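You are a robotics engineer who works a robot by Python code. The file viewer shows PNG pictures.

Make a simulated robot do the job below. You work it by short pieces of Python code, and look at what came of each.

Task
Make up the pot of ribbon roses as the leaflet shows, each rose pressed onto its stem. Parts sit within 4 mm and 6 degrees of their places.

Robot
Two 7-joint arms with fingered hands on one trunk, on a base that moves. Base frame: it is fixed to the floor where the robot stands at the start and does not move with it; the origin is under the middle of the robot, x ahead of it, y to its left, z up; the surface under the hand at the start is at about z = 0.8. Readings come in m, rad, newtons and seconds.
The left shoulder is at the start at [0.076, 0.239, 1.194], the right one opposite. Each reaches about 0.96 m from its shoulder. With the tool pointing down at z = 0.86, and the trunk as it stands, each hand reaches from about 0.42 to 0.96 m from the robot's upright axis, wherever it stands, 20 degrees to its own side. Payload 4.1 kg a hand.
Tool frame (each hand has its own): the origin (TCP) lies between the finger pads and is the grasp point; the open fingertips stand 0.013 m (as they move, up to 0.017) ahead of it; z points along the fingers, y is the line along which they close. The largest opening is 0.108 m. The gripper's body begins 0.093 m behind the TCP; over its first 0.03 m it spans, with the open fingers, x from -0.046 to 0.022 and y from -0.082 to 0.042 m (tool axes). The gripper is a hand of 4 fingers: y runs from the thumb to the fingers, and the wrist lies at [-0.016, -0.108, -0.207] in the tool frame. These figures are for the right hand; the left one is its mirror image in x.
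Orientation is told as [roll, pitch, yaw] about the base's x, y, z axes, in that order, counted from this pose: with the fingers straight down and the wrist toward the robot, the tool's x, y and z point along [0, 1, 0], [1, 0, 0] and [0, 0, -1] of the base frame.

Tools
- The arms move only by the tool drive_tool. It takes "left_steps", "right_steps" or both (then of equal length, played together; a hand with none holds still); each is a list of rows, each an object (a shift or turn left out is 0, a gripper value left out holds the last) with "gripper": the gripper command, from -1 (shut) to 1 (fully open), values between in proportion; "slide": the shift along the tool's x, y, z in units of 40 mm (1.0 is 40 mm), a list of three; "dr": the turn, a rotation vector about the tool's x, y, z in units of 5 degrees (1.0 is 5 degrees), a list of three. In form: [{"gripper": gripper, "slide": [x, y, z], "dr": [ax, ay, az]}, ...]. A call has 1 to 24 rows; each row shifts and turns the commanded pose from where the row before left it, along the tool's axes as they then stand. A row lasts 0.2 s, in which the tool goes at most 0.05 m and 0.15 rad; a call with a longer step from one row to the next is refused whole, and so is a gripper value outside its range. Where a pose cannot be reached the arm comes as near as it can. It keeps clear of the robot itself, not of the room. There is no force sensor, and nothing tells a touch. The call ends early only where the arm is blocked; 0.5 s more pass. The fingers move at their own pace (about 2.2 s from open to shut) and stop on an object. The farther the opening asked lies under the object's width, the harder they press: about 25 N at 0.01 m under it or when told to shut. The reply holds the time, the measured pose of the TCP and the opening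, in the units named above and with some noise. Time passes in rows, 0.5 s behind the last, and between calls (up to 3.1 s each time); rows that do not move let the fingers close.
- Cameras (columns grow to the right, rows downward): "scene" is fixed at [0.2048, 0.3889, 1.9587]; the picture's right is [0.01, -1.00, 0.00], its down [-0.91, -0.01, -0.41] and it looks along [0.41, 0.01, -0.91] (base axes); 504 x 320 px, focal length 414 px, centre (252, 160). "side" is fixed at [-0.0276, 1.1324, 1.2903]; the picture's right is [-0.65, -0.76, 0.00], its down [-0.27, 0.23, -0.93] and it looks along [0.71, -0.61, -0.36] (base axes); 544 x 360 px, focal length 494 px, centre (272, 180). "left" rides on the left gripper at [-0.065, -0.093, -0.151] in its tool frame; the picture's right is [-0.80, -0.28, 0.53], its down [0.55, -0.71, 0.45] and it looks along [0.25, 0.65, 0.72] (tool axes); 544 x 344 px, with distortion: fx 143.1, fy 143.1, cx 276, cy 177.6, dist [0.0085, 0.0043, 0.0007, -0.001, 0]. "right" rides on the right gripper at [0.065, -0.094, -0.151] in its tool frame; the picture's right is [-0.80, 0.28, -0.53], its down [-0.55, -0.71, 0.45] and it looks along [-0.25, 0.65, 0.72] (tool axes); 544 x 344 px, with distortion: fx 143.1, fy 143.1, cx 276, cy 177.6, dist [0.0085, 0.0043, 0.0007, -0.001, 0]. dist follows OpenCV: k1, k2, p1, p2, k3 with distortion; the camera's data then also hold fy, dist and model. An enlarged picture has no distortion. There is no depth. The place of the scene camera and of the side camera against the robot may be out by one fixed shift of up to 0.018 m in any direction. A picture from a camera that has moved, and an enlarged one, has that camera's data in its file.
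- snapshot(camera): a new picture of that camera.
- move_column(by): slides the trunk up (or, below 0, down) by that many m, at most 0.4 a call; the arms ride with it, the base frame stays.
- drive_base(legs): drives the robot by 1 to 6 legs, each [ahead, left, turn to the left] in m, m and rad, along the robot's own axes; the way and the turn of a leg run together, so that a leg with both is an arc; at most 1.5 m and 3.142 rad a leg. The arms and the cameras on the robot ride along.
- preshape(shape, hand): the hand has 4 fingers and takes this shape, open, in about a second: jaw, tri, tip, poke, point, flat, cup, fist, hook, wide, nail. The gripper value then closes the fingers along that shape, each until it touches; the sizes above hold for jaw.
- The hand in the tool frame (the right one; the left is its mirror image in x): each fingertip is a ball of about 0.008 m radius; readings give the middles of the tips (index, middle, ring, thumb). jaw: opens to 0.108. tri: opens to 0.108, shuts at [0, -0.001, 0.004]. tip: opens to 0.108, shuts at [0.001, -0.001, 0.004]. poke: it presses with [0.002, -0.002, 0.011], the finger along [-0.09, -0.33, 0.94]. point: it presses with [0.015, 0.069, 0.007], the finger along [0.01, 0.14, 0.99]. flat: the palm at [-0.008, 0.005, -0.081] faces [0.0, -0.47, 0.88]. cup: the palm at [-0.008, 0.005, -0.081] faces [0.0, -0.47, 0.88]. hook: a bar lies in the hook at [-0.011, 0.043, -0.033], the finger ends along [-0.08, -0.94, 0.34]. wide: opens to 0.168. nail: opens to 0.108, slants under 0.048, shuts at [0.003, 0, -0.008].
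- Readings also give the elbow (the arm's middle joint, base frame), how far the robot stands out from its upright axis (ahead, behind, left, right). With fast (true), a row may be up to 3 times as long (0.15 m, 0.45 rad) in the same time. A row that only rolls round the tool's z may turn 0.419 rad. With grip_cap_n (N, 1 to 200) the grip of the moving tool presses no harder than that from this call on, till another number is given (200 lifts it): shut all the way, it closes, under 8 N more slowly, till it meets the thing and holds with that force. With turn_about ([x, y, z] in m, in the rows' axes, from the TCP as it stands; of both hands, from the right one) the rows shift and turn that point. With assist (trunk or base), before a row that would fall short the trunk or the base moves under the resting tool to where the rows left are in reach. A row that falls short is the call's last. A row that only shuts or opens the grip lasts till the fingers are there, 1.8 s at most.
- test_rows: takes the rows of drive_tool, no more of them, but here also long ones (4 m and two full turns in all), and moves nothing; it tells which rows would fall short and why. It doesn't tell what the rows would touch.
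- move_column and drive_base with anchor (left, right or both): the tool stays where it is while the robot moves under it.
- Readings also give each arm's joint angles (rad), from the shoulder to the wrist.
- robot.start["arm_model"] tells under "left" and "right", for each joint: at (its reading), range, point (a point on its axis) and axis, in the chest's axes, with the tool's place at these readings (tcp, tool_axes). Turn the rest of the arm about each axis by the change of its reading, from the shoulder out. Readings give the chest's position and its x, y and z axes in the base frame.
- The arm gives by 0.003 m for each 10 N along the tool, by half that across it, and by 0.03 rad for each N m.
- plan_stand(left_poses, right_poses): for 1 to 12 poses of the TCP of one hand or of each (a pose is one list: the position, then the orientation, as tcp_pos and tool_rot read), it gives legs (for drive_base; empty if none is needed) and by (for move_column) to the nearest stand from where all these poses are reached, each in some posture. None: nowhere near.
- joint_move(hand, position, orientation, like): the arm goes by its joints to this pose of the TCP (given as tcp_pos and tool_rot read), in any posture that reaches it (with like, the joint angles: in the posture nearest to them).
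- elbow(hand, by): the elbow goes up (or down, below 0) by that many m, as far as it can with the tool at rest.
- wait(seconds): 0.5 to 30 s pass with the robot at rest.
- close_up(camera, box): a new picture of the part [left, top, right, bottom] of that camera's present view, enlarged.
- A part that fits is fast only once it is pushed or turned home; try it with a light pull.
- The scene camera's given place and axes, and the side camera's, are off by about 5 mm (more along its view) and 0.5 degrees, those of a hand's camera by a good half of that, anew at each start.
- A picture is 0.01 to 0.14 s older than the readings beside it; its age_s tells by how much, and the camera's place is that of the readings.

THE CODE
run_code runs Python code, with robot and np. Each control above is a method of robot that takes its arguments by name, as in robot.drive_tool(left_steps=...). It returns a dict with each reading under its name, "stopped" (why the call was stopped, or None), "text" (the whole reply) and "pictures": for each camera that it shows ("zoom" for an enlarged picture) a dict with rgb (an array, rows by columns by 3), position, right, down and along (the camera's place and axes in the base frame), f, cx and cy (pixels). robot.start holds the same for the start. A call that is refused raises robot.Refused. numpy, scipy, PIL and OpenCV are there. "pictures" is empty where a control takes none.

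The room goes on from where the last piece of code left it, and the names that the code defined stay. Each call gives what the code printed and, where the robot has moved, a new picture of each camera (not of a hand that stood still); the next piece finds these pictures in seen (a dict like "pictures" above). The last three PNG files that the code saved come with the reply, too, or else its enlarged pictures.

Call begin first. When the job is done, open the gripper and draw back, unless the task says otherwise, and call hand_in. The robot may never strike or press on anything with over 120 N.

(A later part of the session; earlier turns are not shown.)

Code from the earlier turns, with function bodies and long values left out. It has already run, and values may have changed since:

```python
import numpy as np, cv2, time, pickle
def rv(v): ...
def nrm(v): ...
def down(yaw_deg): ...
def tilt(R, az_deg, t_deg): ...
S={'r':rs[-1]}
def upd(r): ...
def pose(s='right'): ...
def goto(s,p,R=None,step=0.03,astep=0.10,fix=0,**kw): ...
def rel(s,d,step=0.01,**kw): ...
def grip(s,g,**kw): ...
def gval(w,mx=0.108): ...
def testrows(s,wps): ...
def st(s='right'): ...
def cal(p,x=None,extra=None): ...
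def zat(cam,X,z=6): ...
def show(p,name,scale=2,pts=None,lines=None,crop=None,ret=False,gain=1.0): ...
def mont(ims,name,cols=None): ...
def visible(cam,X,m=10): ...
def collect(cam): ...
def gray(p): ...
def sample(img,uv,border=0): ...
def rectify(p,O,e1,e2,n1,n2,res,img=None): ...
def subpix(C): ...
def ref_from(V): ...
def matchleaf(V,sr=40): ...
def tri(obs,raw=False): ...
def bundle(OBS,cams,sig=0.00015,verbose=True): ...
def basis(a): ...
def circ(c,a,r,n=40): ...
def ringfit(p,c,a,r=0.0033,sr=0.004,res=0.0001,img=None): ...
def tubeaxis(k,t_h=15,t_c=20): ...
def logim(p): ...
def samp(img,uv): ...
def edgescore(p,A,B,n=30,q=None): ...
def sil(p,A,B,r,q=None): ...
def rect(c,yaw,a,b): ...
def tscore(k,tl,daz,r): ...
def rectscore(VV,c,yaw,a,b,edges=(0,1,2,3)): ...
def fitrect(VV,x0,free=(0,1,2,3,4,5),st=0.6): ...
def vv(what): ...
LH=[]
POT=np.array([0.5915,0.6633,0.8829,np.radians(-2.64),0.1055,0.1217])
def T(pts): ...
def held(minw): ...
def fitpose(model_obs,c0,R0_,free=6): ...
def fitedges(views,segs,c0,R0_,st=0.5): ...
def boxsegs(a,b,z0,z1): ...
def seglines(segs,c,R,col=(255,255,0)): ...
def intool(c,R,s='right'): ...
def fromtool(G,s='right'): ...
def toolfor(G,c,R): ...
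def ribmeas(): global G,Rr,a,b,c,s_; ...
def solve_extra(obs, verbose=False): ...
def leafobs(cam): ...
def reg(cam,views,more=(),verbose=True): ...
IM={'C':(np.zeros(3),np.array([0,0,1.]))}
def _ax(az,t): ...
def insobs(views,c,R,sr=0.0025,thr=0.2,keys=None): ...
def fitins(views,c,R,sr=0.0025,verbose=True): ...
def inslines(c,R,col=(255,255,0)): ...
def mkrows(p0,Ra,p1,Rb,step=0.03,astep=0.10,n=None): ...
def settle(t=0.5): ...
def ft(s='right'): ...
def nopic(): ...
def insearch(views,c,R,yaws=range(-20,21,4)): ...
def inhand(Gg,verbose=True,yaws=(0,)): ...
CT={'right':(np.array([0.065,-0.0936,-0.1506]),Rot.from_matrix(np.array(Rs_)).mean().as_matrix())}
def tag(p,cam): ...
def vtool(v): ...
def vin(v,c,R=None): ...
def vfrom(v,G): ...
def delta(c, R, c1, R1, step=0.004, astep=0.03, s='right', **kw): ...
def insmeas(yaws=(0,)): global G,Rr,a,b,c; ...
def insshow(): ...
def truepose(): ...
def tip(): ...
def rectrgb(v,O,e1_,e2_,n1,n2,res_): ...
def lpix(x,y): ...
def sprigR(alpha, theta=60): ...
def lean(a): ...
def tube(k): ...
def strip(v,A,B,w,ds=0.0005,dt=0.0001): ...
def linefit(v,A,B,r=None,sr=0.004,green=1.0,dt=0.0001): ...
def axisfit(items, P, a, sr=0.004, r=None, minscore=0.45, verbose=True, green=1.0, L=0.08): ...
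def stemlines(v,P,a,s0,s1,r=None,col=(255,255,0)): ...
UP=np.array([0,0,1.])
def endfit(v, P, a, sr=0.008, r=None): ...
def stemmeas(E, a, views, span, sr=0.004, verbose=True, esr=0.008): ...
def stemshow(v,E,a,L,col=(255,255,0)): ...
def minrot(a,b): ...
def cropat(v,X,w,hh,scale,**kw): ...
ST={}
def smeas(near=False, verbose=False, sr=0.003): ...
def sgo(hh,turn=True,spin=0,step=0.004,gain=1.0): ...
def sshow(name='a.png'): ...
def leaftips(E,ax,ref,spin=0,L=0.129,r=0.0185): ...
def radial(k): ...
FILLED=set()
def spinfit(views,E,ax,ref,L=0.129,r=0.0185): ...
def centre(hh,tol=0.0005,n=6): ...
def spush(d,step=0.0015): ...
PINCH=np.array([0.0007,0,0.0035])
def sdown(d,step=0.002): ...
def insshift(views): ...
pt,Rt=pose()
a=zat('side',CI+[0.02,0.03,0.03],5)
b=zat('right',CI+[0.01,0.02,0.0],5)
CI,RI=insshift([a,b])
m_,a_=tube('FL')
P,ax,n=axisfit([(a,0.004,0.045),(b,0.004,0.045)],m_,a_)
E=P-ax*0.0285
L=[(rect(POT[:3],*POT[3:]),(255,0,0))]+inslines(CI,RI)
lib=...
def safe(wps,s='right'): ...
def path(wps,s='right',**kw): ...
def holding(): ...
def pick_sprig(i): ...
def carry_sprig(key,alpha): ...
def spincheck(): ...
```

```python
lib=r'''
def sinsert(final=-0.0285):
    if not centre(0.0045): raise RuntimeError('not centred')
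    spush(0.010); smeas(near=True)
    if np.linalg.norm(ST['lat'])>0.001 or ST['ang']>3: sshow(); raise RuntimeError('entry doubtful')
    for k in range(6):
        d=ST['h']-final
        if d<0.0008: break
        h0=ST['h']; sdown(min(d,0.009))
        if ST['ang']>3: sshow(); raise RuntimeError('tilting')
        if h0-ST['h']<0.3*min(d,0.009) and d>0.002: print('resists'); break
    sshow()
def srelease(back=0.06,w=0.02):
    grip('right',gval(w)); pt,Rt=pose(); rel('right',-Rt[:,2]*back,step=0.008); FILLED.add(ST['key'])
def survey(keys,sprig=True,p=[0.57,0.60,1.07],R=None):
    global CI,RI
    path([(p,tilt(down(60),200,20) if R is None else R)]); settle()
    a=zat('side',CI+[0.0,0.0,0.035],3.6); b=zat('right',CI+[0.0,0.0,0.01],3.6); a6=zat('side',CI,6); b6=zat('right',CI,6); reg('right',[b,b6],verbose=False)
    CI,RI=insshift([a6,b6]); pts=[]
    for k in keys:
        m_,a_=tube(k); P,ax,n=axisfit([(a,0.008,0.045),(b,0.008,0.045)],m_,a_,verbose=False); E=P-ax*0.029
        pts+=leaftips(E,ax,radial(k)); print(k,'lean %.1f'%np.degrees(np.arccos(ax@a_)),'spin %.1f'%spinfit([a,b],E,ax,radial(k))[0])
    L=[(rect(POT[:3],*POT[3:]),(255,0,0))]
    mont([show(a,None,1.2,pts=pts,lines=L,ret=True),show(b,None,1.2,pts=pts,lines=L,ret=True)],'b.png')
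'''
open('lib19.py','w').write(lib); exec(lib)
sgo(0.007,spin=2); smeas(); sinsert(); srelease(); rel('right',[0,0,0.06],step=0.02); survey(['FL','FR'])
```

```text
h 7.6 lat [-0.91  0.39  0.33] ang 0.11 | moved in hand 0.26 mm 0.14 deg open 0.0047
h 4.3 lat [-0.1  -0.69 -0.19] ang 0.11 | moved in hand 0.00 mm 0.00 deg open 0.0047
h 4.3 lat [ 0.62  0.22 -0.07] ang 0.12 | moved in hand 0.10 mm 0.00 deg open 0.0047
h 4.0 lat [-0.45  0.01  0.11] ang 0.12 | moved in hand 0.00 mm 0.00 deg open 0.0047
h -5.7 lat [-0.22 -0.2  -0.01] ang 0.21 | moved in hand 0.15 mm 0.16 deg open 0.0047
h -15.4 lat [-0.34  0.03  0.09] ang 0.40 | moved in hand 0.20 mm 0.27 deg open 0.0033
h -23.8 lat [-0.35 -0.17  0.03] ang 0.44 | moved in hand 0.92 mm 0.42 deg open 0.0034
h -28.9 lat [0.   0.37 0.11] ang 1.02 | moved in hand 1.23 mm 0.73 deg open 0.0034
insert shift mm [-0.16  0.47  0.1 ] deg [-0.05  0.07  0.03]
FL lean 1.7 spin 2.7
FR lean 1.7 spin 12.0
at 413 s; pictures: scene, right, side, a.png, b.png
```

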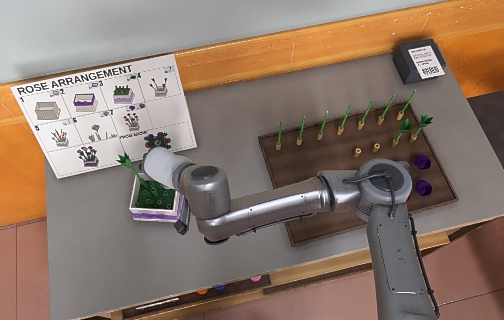

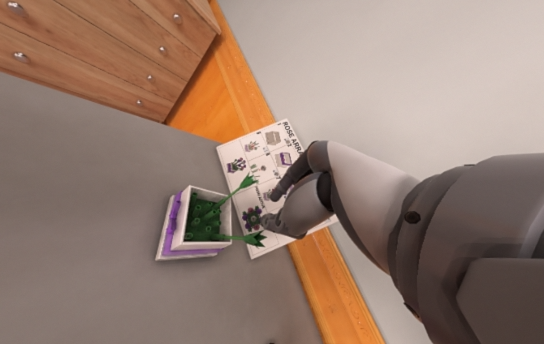

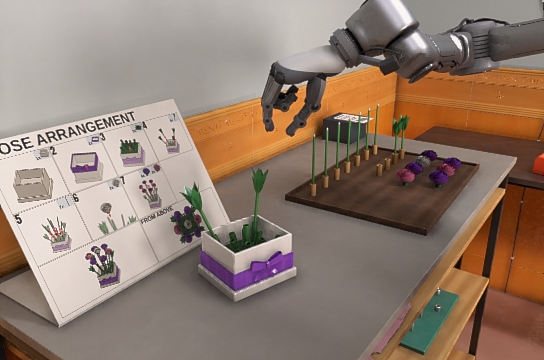

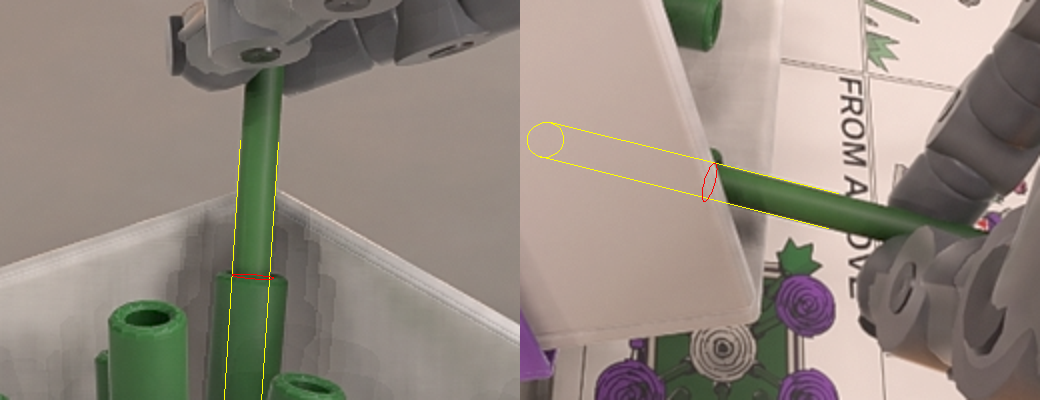

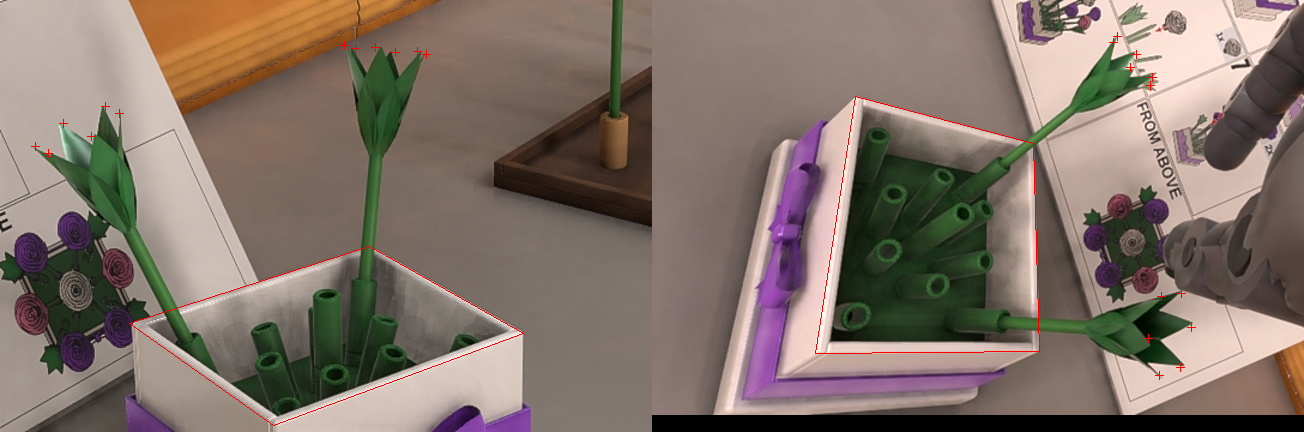

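```python
lib=r'''
def gentle(w=0.02):
    upd(robot.drive_tool(right_steps=[{'gripper':-1.0},{},{}],grip_cap_n=2)); settle(1.0)
    o=S['r']['right_opening']; grip('right',gval(max(o,0.005)+0.0035)); grip('right',gval(w))
def respin(key,alpha,spin,pre):
    m_,a_=tube(key); a=zat('side',m_+a_*0.03,6); Rw=rv(a_*np.radians(spin))@lean(a_)@sprigR(alpha)
    out=nrm(radial(key)-(radial(key)@a_)*a_); ax0=nrm(a_+out*0.03); pg=m_+ax0*0.038+out*0.0004-Rw@PINCH
    path(pre+[(pg-Rw[:,2]*0.07,Rw),(pg-Rw[:,2]*0.03,Rw)],step=0.02); goto('right',pg,Rw,step=0.007)
    for k in range(3):
        settle(); b=zat('right',m_+a_*0.02,4); reg('right',[b],verbose=False)
        P,ax,n=axisfit([(a,0.006,0.045),(b,0.008,0.03)],m_,ax0,sr=0.002)
        pt,Rt=vtool(b); pc=pt+Rt@PINCH; s=(pc-P)@ax; o=P+s*ax-pc; print('stem-pinch',(Rt.T@o*1000).round(1),'s',round(s,4))
        if np.linalg.norm(o)<0.0008: break
        if np.linalg.norm(o)>0.005: raise RuntimeError('far off')
        rel('right',o*0.8)
    grip('right',-1,grip_cap_n=6); settle(1); ft()
    ST.update(key=key,E=P-ax*0.029,ax=ax); sp=spincheck()[0][0]
    delta(P+s*ax,np.eye(3),P+s*ax,rv(ax*np.radians(-sp)),astep=0.03); settle(); spincheck()
    gentle(); spincheck(); pt,Rt=pose(); rel('right',-Rt[:,2]*0.06,step=0.008)
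'''
open('lib20.py','w').write(lib); exec(lib)
respin('FR',6.4,12,[([0.55,0.56,1.04],sprigR(15,45))]); rel('right',[0,0,0.06],step=0.02); survey(['FL','FR'])
```

```text
axis [('side', 1.13), ('right', 1.34)] res 0.0
stem-pinch [ 0.1 -0.1 -0.2] s 0.0373
423.9 0.0001 [[3.0, 8.6, 4.8], [-8.9, -3.2, -58.1], [-27.4, -5.9, -66.1], [1.6, -8.9, 4.3]]
spin [[8.096, 0.048], [13.318, 0.019]]
spin [[9.469, 0.03], [13.219, 0.008]]
spin [[-10.957, 0.02], [-16.906, 0.009]]
insert shift mm [ 0.3  -0.54  0.02] deg [0.06 0.09 0.14]
FL lean 1.7 spin 3.2
FR lean 1.6 spin -16.8
at 437 s; pictures: scene, right, side, b.png
```

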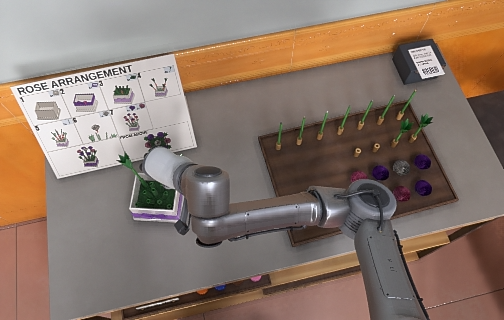

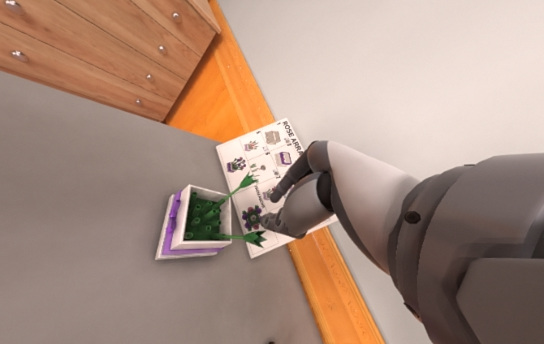

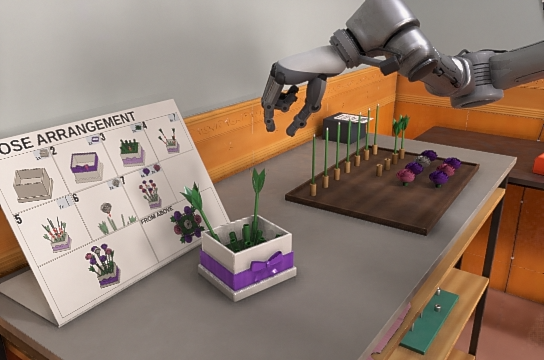

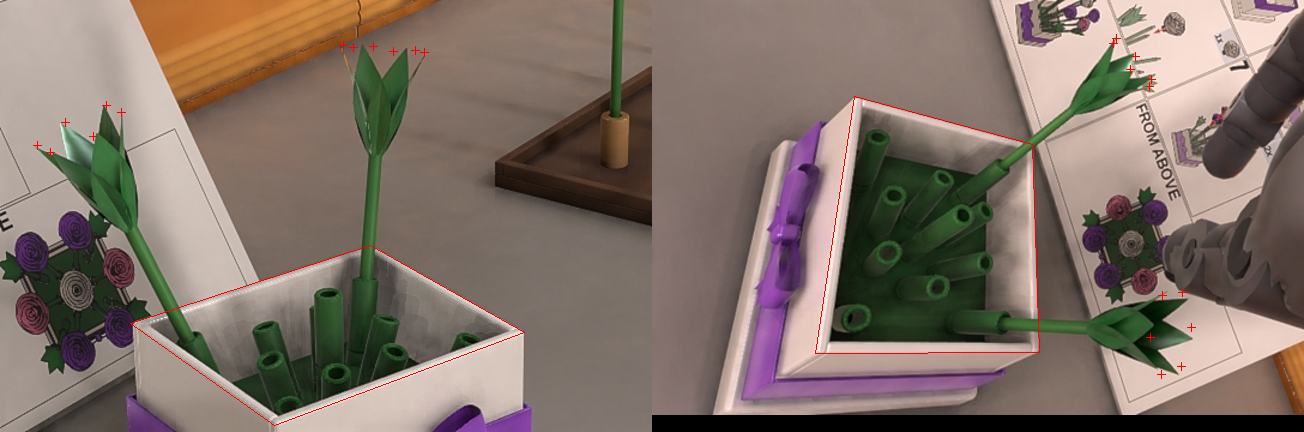

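```python
pick_sprig(2); carry_sprig('NL',6.4); sgo(0.011); smeas(); r_=spincheck(); sshow()
```

```text
reg: too few 1
axis [('side', 0.95), ('right', 1.06), ('side', 1.0)] res 0.17
stem-pinch [ 0.4 -1.3 -0.7] s 0.0403
reg: too few 1
axis [('side', 0.94), ('right', 1.07), ('side', 1.0)] res 0.79
stem-pinch [ 0.  -0.8 -0. ] s 0.0401
454.2 0.0033 [[0.5, 8.7, 4.0], [-8.5, -2.3, -63.1], [-27.0, -3.6, -70.2], [1.3, -8.1, 2.7]]
457.6 0.0045 [[0.5, 8.7, 4.0], [-8.5, -2.3, -63.1], [-27.2, -4.6, -70.5], [1.3, -8.1, 2.7]]
axis [('side', 1.06), ('right', 1.16)] res 0.0
end [1.5 0.2] [0.036 0.041]
(array([ 0.0596, -0.0012,  0.037 ]), array([-0.8802,  0.035 , -0.4733]))
470.9 0.0043 [[0.7, 9.4, 3.9], [-8.5, -3.3, -62.3], [-27.1, -4.9, -70.6], [1.3, -8.1, 2.7]]
reg 32 [-0.5 -0.1  0.9  1.1  0.9  0.4] med 0.048
axis [('side', 0.35), ('right', 1.41)] res 0.0
end [-0.2  1.1] [0.006 0.041]
h 28.3 lat [1.03 0.66 0.03] ang 0.16 | moved in hand 1.57 mm 0.19 deg open 0.0027
h 11.2 lat [ 0.65 -0.59  0.33] ang 0.55 | moved in hand 0.43 mm 0.37 deg open 0.0027
spin [[-6.558, 0.042], [4.5, 0.024]]
at 473 s; pictures: scene, right, side, c.png, b.png, a.png
```

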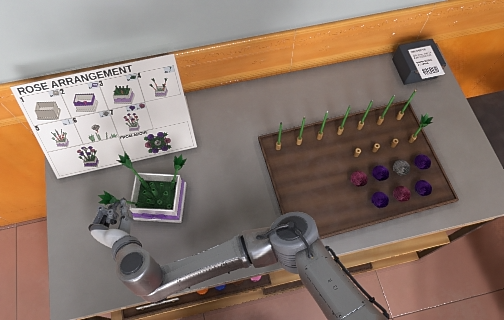

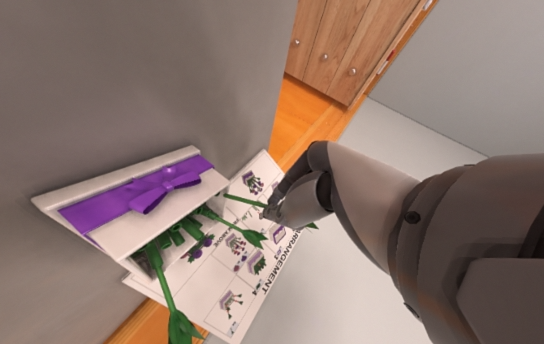

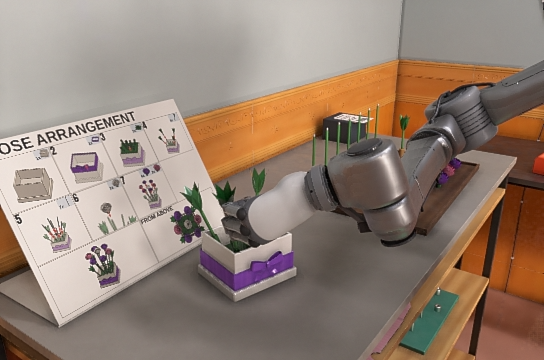

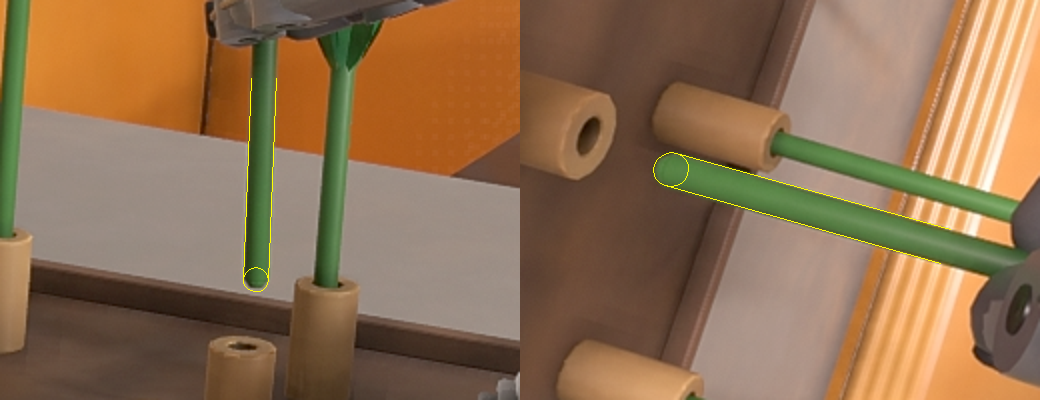

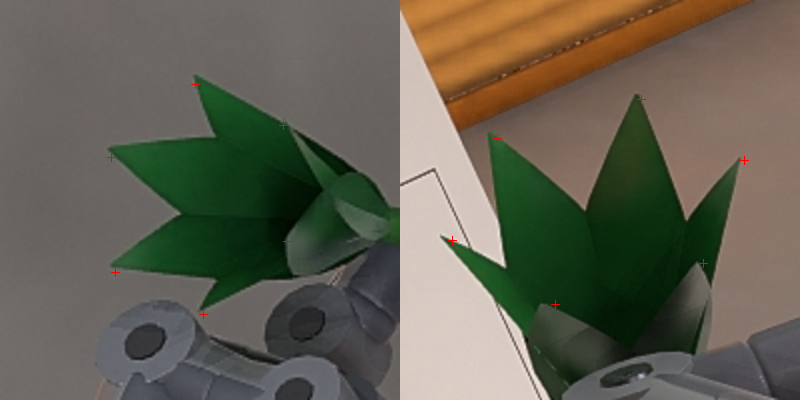

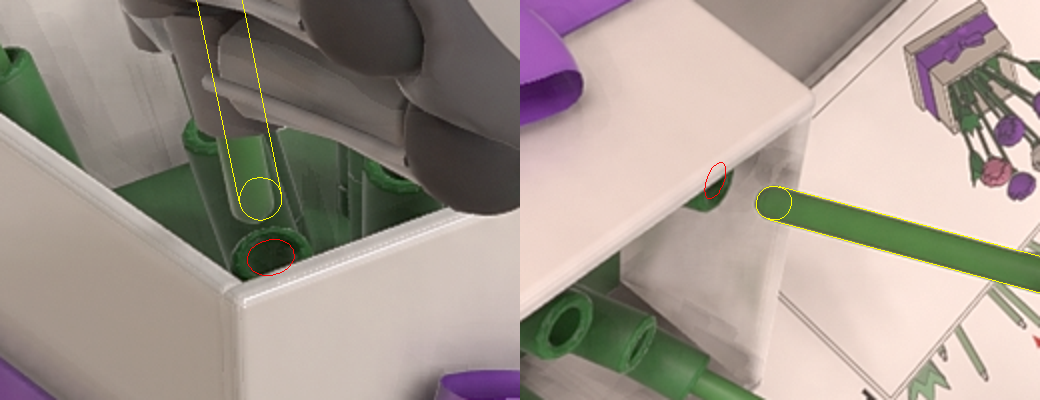

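```python
lib=r'''
def smeas(near=False,verbose=False,sr=0.003):
    settle(); pt,Rt=pose(); G=ST['G']; E=pt+Rt@G[0]; ax=Rt@G[1]
    b=zat('right',E+ax*ST['aimh'],ST['z'])
    more=[(v,CI+RI@IM[k][0],uv) for v,k,uv,s in insobs([b],CI,RI,sr=0.002,thr=0.25,keys=[k for k in IM if k not in FILLED and k!=ST['key']])]
    reg('right',[b],more,verbose=verbose); pt,Rt=vtool(b); E=pt+Rt@G[0]; ax=Rt@G[1]
    m,at=tube(ST['key']); depth=-(E-m)@at; lo=max(0.001,depth+0.004)
    span={c:(max(lo,s0),s1) for c,(s0,s1) in ST['span'].items() if s1-max(lo,s0)>0.006}
    views=[b]+[zat(c,E+ax*ST['aim'],6) for c in span if c!='right']
    if 'left' in span: reg('left',[v for v in views if v['cam']=='left'],verbose=verbose)
    if near or depth>-0.006: E,ax,n=axisfit([(v,)+span[v['cam']] for v in views],E,ax,sr=sr,verbose=verbose)
    else: E,ax=stemmeas(E,ax,views,span,sr=sr,verbose=verbose,esr=0.004)
    G2=(vin(b,E),Rt.T@ax); d=E-m; mo=E+ax*max(0,-(d@at))-m; mo=mo-(mo@at)*at; ang=np.degrees(np.arccos(np.clip(ax@at,-1,1)))
    print('h %.1f lat'%(d@at*1000),(mo*1000).round(2),'ang %.2f'%ang,'| in hand %.2f mm'%(np.linalg.norm(G2[0]-G[0])*1000),'open',S['r']['right_opening'])
    ST.update(G=G2,E=E,ax=ax,views=views,a=views[-1],b=b,h=d@at,lat=mo,ang=ang)
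def sshow(name='a.png'):
    m,at=tube(ST['key'])
    mont([cropat(v,m+at*0.012,200,180,2,lines=stemshow(v,ST['E'],ST['ax'],0.05)+[(circ(m,at,0.00325),(255,0,0))],gain=1.3) for v in ST['views']],name)
'''
open('lib21.py','w').write(lib); exec(lib)
ST['span']={'right':(0.002,0.052),'scene':(0.002,0.052),'side':(0.0,0.013)}
smeas(verbose=True); sshow()
```

```text
reg 42 [ 0.5  1.  -0.4 -0.7  0.8  0.9] med 0.079
axis [('right', 1.4), ('scene', 0.69), ('side', 0.69)] res 0.09
end [-0.6 -3.5 -0.1] [0.035 0.005 0.009]
h 10.7 lat [1.65 0.03 0.36] ang 1.10 | in hand 1.26 mm open 0.0046
at 474 s; pictures: scene, side, a.png
```

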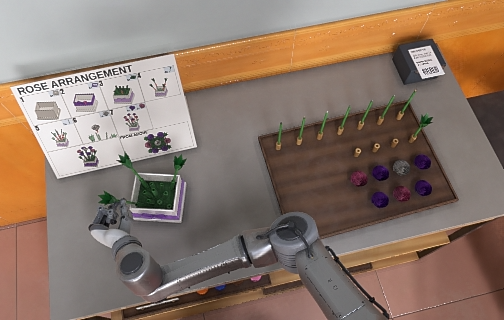

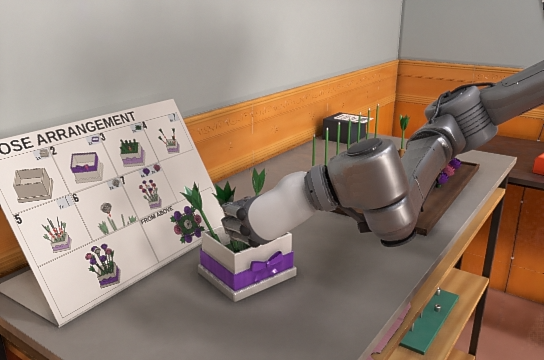

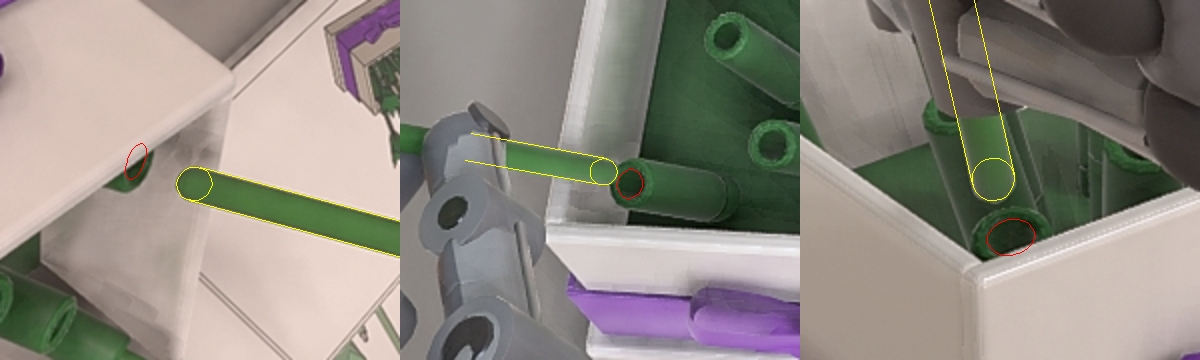

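```python
print(cal(ST['b'])['position']); ST['span']={'right':(0.002,0.052),'scene':(0.002,0.045),'side':(0.0,0.013)}
sgo(0.007,spin=2); smeas(); sinsert(); srelease(); rel('right',[0,0,0.09],step=0.02); survey(['FL','FR','NL'],p=[0.53,0.58,1.08])
```

```text
[0.3775 0.6219 0.9644]
h 6.9 lat [ 0.51 -0.19  0.17] ang 0.31 | in hand 0.97 mm open 0.0028
h 4.4 lat [ 0.12 -0.63  0.22] ang 0.50 | in hand 0.90 mm open 0.0044
h 4.5 lat [ 0.62 -0.18  0.2 ] ang 0.39 | in hand 0.73 mm open 0.0027
h 4.5 lat [ 0.13 -0.78  0.27] ang 0.87 | in hand 0.85 mm open 0.0033
h 4.7 lat [ 0.14  0.35 -0.08] ang 1.05 | in hand 0.16 mm open 0.0031
h -5.5 lat [ 0.53 -0.09  0.15] ang 1.06 | in hand 0.82 mm open 0.0038
h -14.2 lat [ 0.5   0.61 -0.08] ang 1.13 | in hand 0.92 mm open 0.003
h -24.7 lat [ 0.54 -0.41  0.25] ang 1.03 | in hand 2.12 mm open 0.0022
h -28.0 lat [-0.23 -0.84  0.21] ang 4.49 | in hand 1.28 mm open 0.0027
Traceback (most recent call last):
  File "code70", line 3, in <module>
    sgo(0.007,spin=2); smeas(); sinsert(); srelease(); rel('right',[0,0,0.09],step=0.02); survey(['FL','FR','NL'],p=[0.53,0.58,1.08])
                                ~~~~~~~^^
RuntimeError: tilting
at 488 s; pictures: scene, right, side, a.png
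```

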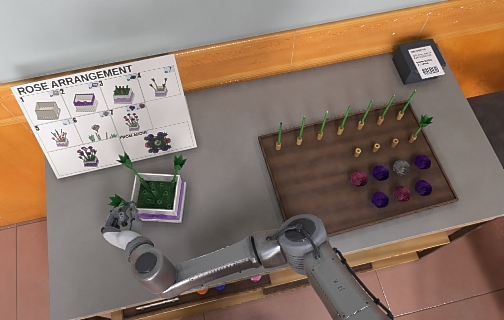

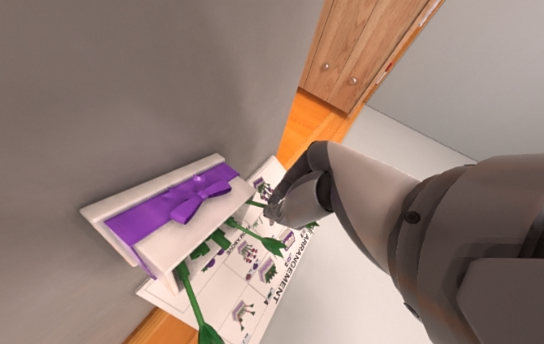

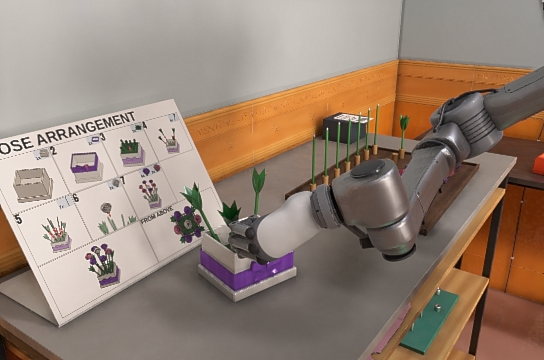

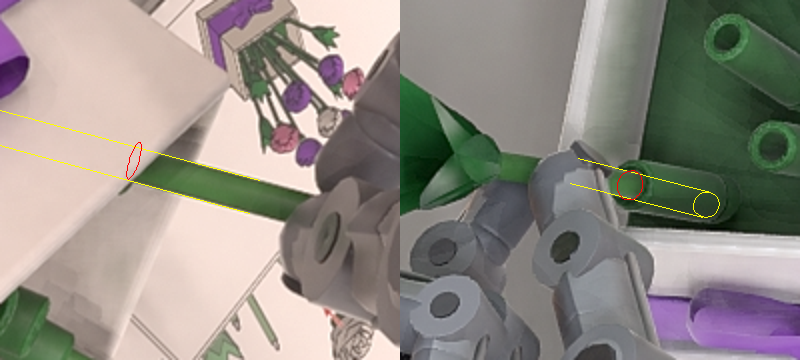

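```python
srelease(); rel('right',[0,0,0.10],step=0.02); survey(['FL','FR','NL'],p=[0.53,0.58,1.08])
```

```text
goto err mm [-0.8 -0.8  2.9] deg 0.4
insert shift mm [-0.18  0.12  0.07] deg [-0.1  -0.15 -0.05]
FL lean 1.7 spin 2.0
FR lean 2.0 spin -15.8
NL lean 2.0 spin -8.3
at 497 s; pictures: scene, right, side, b.png
```

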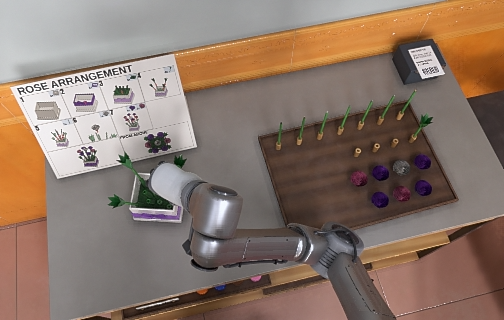

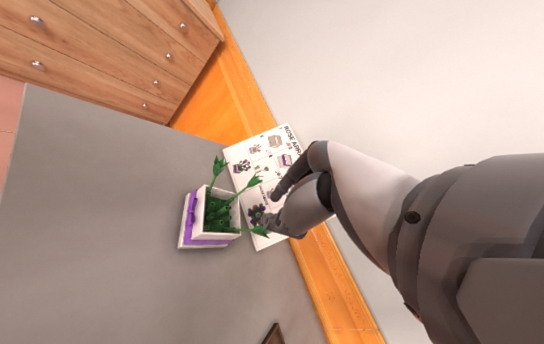

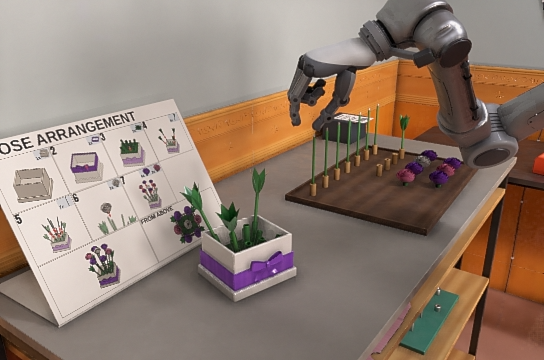

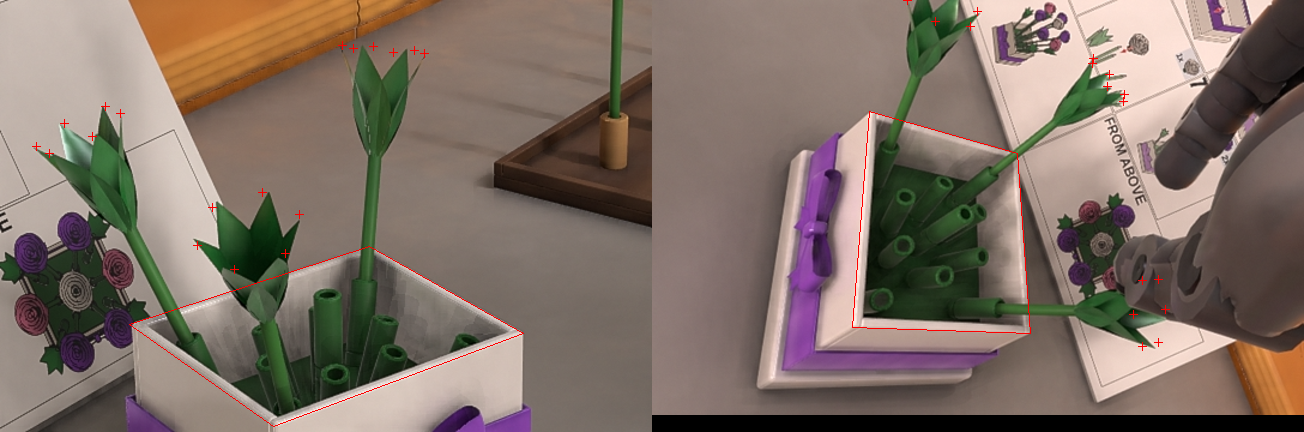

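```python
m_,a_=tube('NR')
for al in (-11.2,48.8):
    Rw=lean(a_)@sprigR(al); pw=m_+a_*0.038; print(al,'cam',pw+Rw@CT['right'][0],'wrist',pw+Rw@[-0.016,-0.108,-0.207])
st(); upd(robot.elbow(hand='right',by=0.15)); st()
pick_sprig(3)
```

```text
-11.2 cam [0.3678 0.5527 0.8733] wrist [0.3343 0.5147 0.9592]
48.8 cam [0.5089 0.4286 0.8736] wrist [0.4913 0.387  0.9625]
right p [0.5292, 0.5792, 1.0828] rpy [-13.5 -15.4  61.7] open 0.0213 q [0.82, 0.234, -0.726, 2.126, 0.307, -1.611, 0.396] elbow [0.4074, 0.2124, 1.018] t 497.4
right p [0.5286, 0.579, 1.0823] rpy [-13.4 -15.5  61.5] open 0.0213 q [1.143, 0.607, -1.14, 2.171, 0.464, -1.335, 0.901] elbow [0.491, 0.1303, 1.1562] t 498.7
goto err mm [1.2 2.8 0.8] deg 0.46
reg: too few 0
axis [('side', 1.11), ('right', 0.86), ('side', 0.97)] res 0.0
stem-pinch [-1.   0.   1.7] s 0.0398
reg: too few 0
axis [('side', 1.11), ('right', 0.88), ('side', 0.97)] res 0.0
stem-pinch [-0.1  0.4  0.2] s 0.0406
516.8 0.0045 [[1.7, 8.1, 3.9], [-9.3, -2.2, -62.7], [-27.8, -4.7, -71.6], [1.0, -8.4, 2.7]]
520.2 0.0048 [[1.7, 8.1, 3.9], [-9.2, -3.1, -63.2], [-27.8, -4.7, -71.6], [0.9, -8.3, 2.6]]
reg: too few 0
axis [('side', 0.96), ('right', 0.82)] res 0.0
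end [1.5 0.6] [0.035 0.04 ]
(array([ 0.0617, -0.0029,  0.0327]), array([-0.8823,  0.0632, -0.4665]))
at 520 s; pictures: scene, right, side, c.png
```

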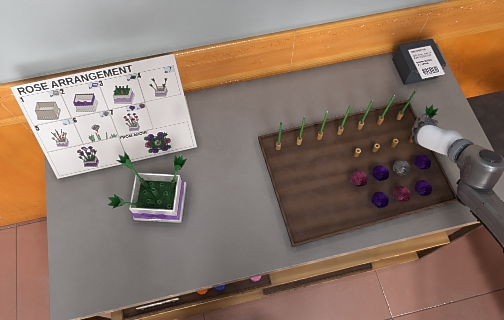

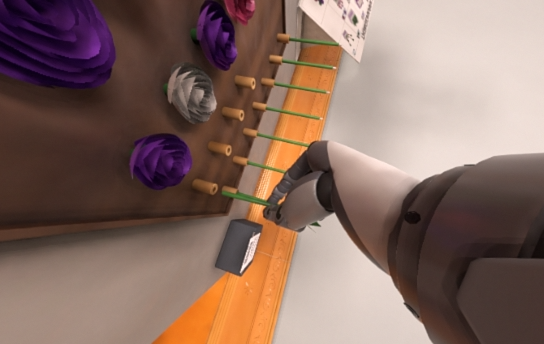

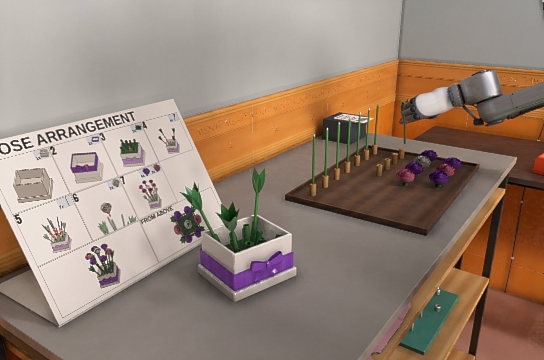

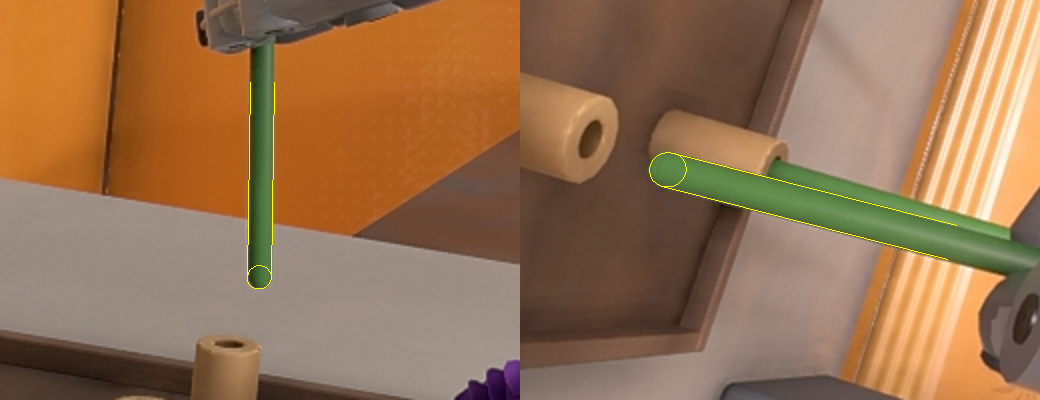

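```python
carry_sprig('NR',48.8); st(); sgo(0.011); smeas(verbose=True); r_=spincheck(); sshow()
```

```text
534.4 0.0016 [[2.0, 7.2, 4.3], [-8.7, -3.1, -61.2], [-28.3, -5.8, -69.4], [1.5, -7.7, 3.0]]
reg 11 [-0.4 -0.3  1.2  1.7 -0.8  2.2] med 0.048
axis [('right', 1.25), ('side', 1.2)] res 0.0
end [1.1 1.4] [0.035 0.044]
h 28.4 lat [-5.45 -7.85 -3.63] ang 3.75 | in hand 8.68 mm open 0.0008
right p [0.5316, 0.5913, 0.9695] rpy [-83.1  -3.  139.9] open 0.0008 q [0.611, 0.625, -1.115, 1.747, -0.312, 0.129, -0.337] elbow [0.3789, 0.0433, 1.0047] t 534.9
reg 19 [-0.4 -0.8  0.7  0.5  2.2  2.2] med 0.056
axis [('right', 1.28), ('side', 1.28)] res 0.0
end [-0.5 -0.6] [0.031 0.039]
h 11.9 lat [-0.25  1.89  0.48] ang 0.29 | in hand 0.69 mm open 0.0013
spin [[11.788, 0.054], [9.787, 0.024]]
at 537 s; pictures: scene, right, side, b.png, a.png
```

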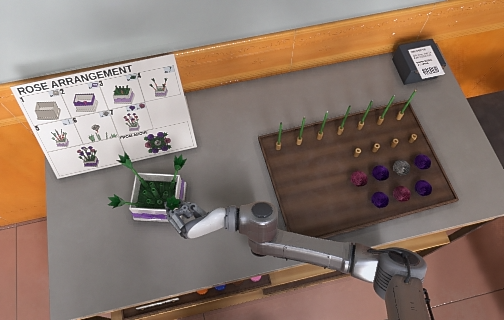

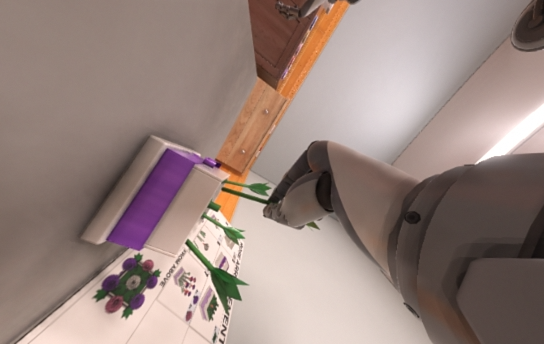

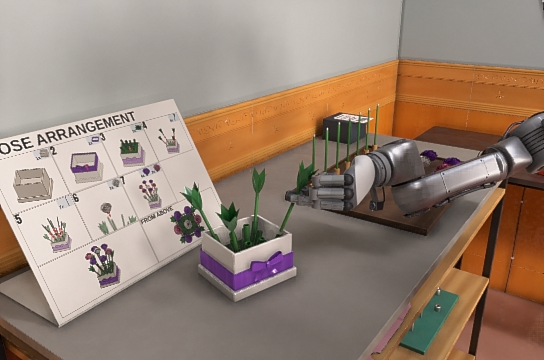

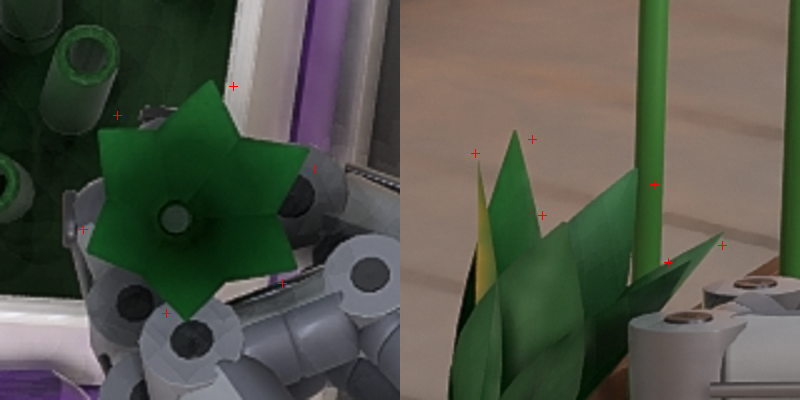

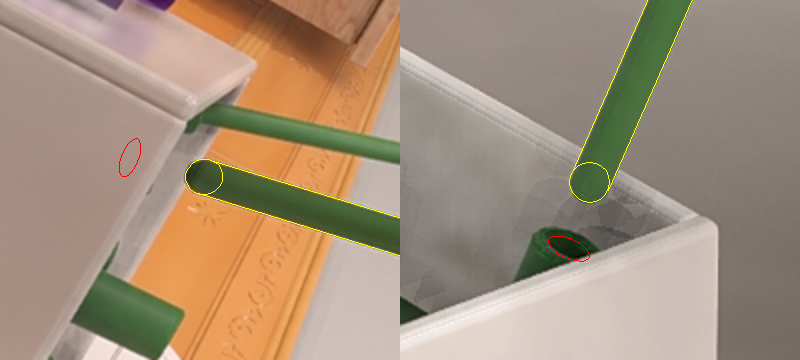

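```python
ST['span']={'right':(0.002,0.050),'side':(0.002,0.055)}
sgo(0.008,spin=-11); smeas(); sinsert(); print(ST['G'])
```

```text
h 7.9 lat [ 0.09 -0.05  0.01] ang 0.42 | in hand 0.55 mm open 0.0008
h 3.6 lat [ 0.28 -0.63 -0.11] ang 0.42 | in hand 1.07 mm open 0.0015
h 3.6 lat [-0.55 -0.79 -0.37] ang 0.87 | in hand 0.93 mm open 0.0026
h 4.9 lat [-1.64 -0.73 -0.63] ang 1.51 | in hand 1.28 mm open 0.0023
h 5.3 lat [-1.54 -0.74 -0.6 ] ang 0.56 | in hand 1.36 mm open 0.0023
h 3.1 lat [-1.38 -1.29 -0.72] ang 1.12 | in hand 2.04 mm open 0.0012
h 5.5 lat [ 0.58 -0.1   0.12] ang 1.39 | in hand 0.76 mm open 0.0
h -4.9 lat [-0.27 -0.25 -0.14] ang 0.92 | in hand 1.52 mm open 0.0
h -13.9 lat [-0.03 -0.36 -0.11] ang 0.79 | in hand 0.23 mm open 0.0
h -23.2 lat [-0.15 -0.5  -0.18] ang 0.71 | in hand 0.60 mm open 0.0
h -27.8 lat [-0.25 -0.5  -0.21] ang 1.81 | in hand 1.16 mm open 0.0
(array([ 0.0685, -0.0035,  0.0178]), array([-0.9344,  0.0535, -0.3523]))
at 555 s; pictures: scene, right, side, a.png
```

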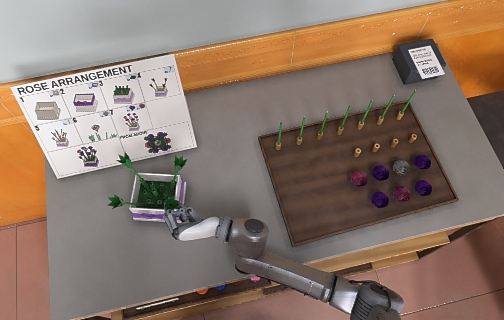

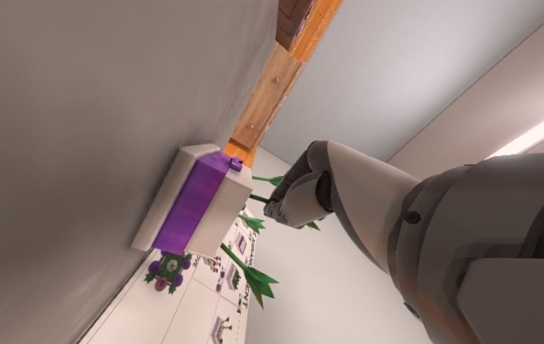

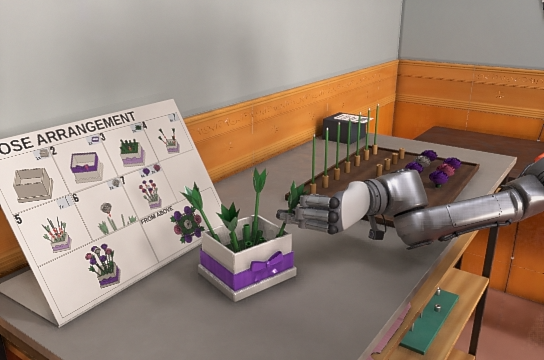

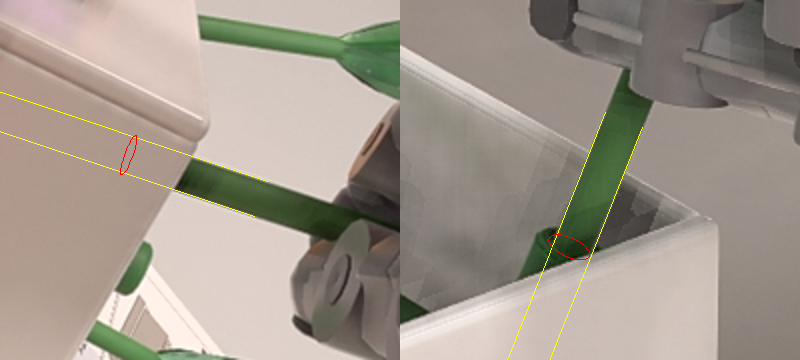

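```python
st(); print(cal(ST['b'])['position'])
grip('right',gval(0.02)); pt,Rt=pose(); rel('right',-Rt[:,2]*0.05+[0,0,0.008],step=0.008); FILLED.add('NR')
rel('right',[0,0,0.13],step=0.02); upd(robot.elbow(hand='right',by=0.1)); survey(['FL','FR','NL','NR'],p=[0.53,0.58,1.10]); st()
```

```text
right p [0.5478, 0.6134, 0.9212] rpy [-88.5  -5.8 129.3] open 0.0 q [0.382, 0.342, -0.904, 1.564, -0.408, 0.143, -0.557] elbow [0.289, 0.1061, 0.9222] t 554.6
[0.4832 0.4466 0.8506]
insert shift mm [ 0.09 -0.4  -0.11] deg [0.11 0.03 0.19]
FL lean 1.8 spin 3.9
FR lean 2.0 spin -17.3
NL lean 1.6 spin -6.7
NR lean 2.1 spin -15.1
right p [0.5289, 0.5806, 1.1003] rpy [-13.3 -15.1  62.3] open 0.0213 q [1.264, 0.668, -1.225, 2.18, 0.529, -1.267, 0.988] elbow [0.5005, 0.1244, 1.2059] t 566.3
at 566 s; pictures: scene, right, side, b.png
```

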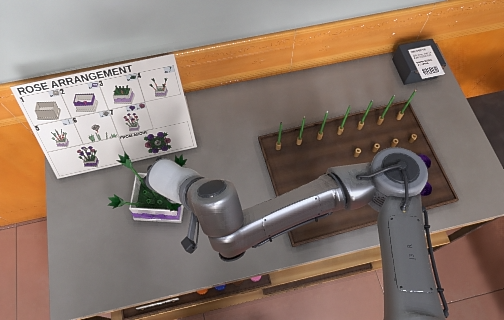

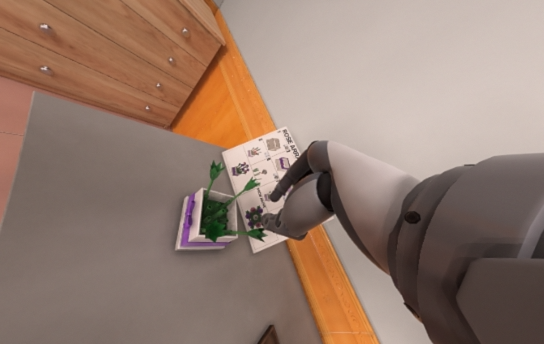

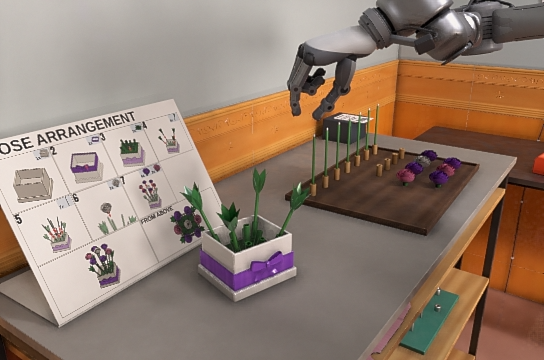

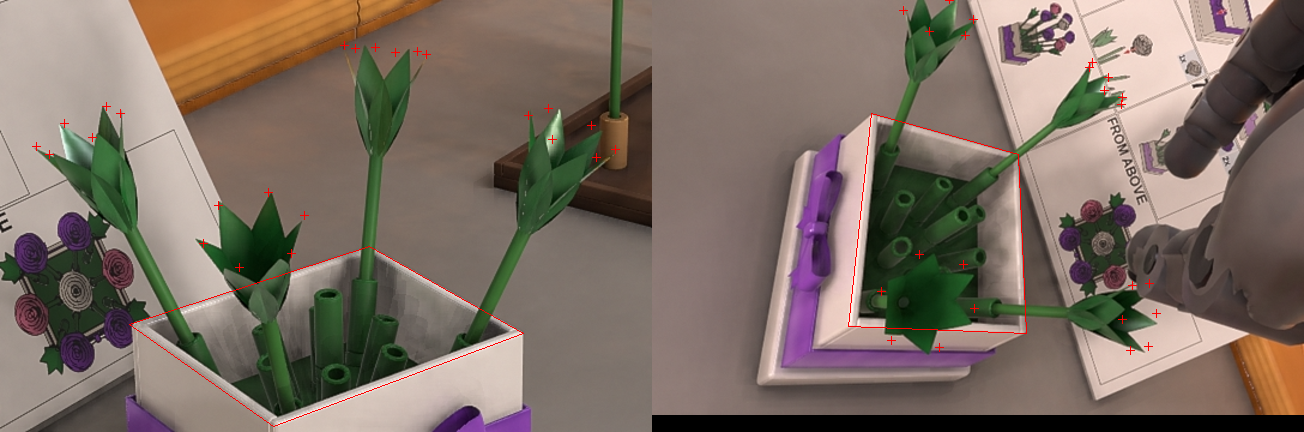

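```python
def sprigpose(k,views):
    m_,a_=tube(k); out=nrm(radial(k)-(radial(k)@a_)*a_)
    P,ax,n=axisfit([(v,0.008,0.045) for v in views],m_+out*0.0004,nrm(a_+out*0.03),verbose=False,sr=0.002); return P-ax*0.029,ax
def spinof(k,E,ax):
    tp=np.mean(leaftips(E,ax,radial(k)),0); vs=[zat('scene',tp,6),zat('side',tp,6)]
    return [spinfit([v],E,ax,radial(k),L=0.1285) for v in vs],vs
a=zat('side',CI+[0,0,0.035],3.6); b=zat('right',CI+[0,0,0.01],3.6); reg('right',[b],verbose=False)
SP={k:sprigpose(k,[a,b]) for k in ('FL','FR','NL','NR')}
k='NR'; E,ax=SP[k]; Rw=lean(ax)@down(48.8-15); pw=E+ax*0.112-Rw@PINCH
grip('right',gval(0.055)); path([(pw+ax*0.06,Rw),(pw+ax*0.03,Rw)],step=0.02); goto('right',pw,Rw,step=0.006,fix=1); settle()
print(spinof(k,E,ax)[0]); ims=[cropat(zat('side',pw,6),pw,260,260,1.6)]
grip('right',gval(0.014),grip_cap_n=2); settle(1.5); ft()
sp,vs=spinof(k,E,ax); print(sp); ims+=[cropat(vs[1],pw,260,260,1.6),cropat(zat('right',pw,4),pw,260,260,1.6)]; mont(ims,'a.png')
```

```text
[(np.float64(-7.132787349128513), np.float64(0.009856880709252853)), (np.float64(-18.124999299001555), np.float64(0.019922790219796437))]
576.5 0.0251 [[-0.7, 19.8, 5.2], [-8.9, -3.7, -55.3], [-26.9, -6.2, -63.1], [-1.2, -22.2, 3.0]]
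[(np.float64(-6.656139088867827), np.float64(0.015510154303446209)), (np.float64(-20.474341952469935), np.float64(0.029562979293280285))]
at 577 s; pictures: scene, right, side, a.png
```

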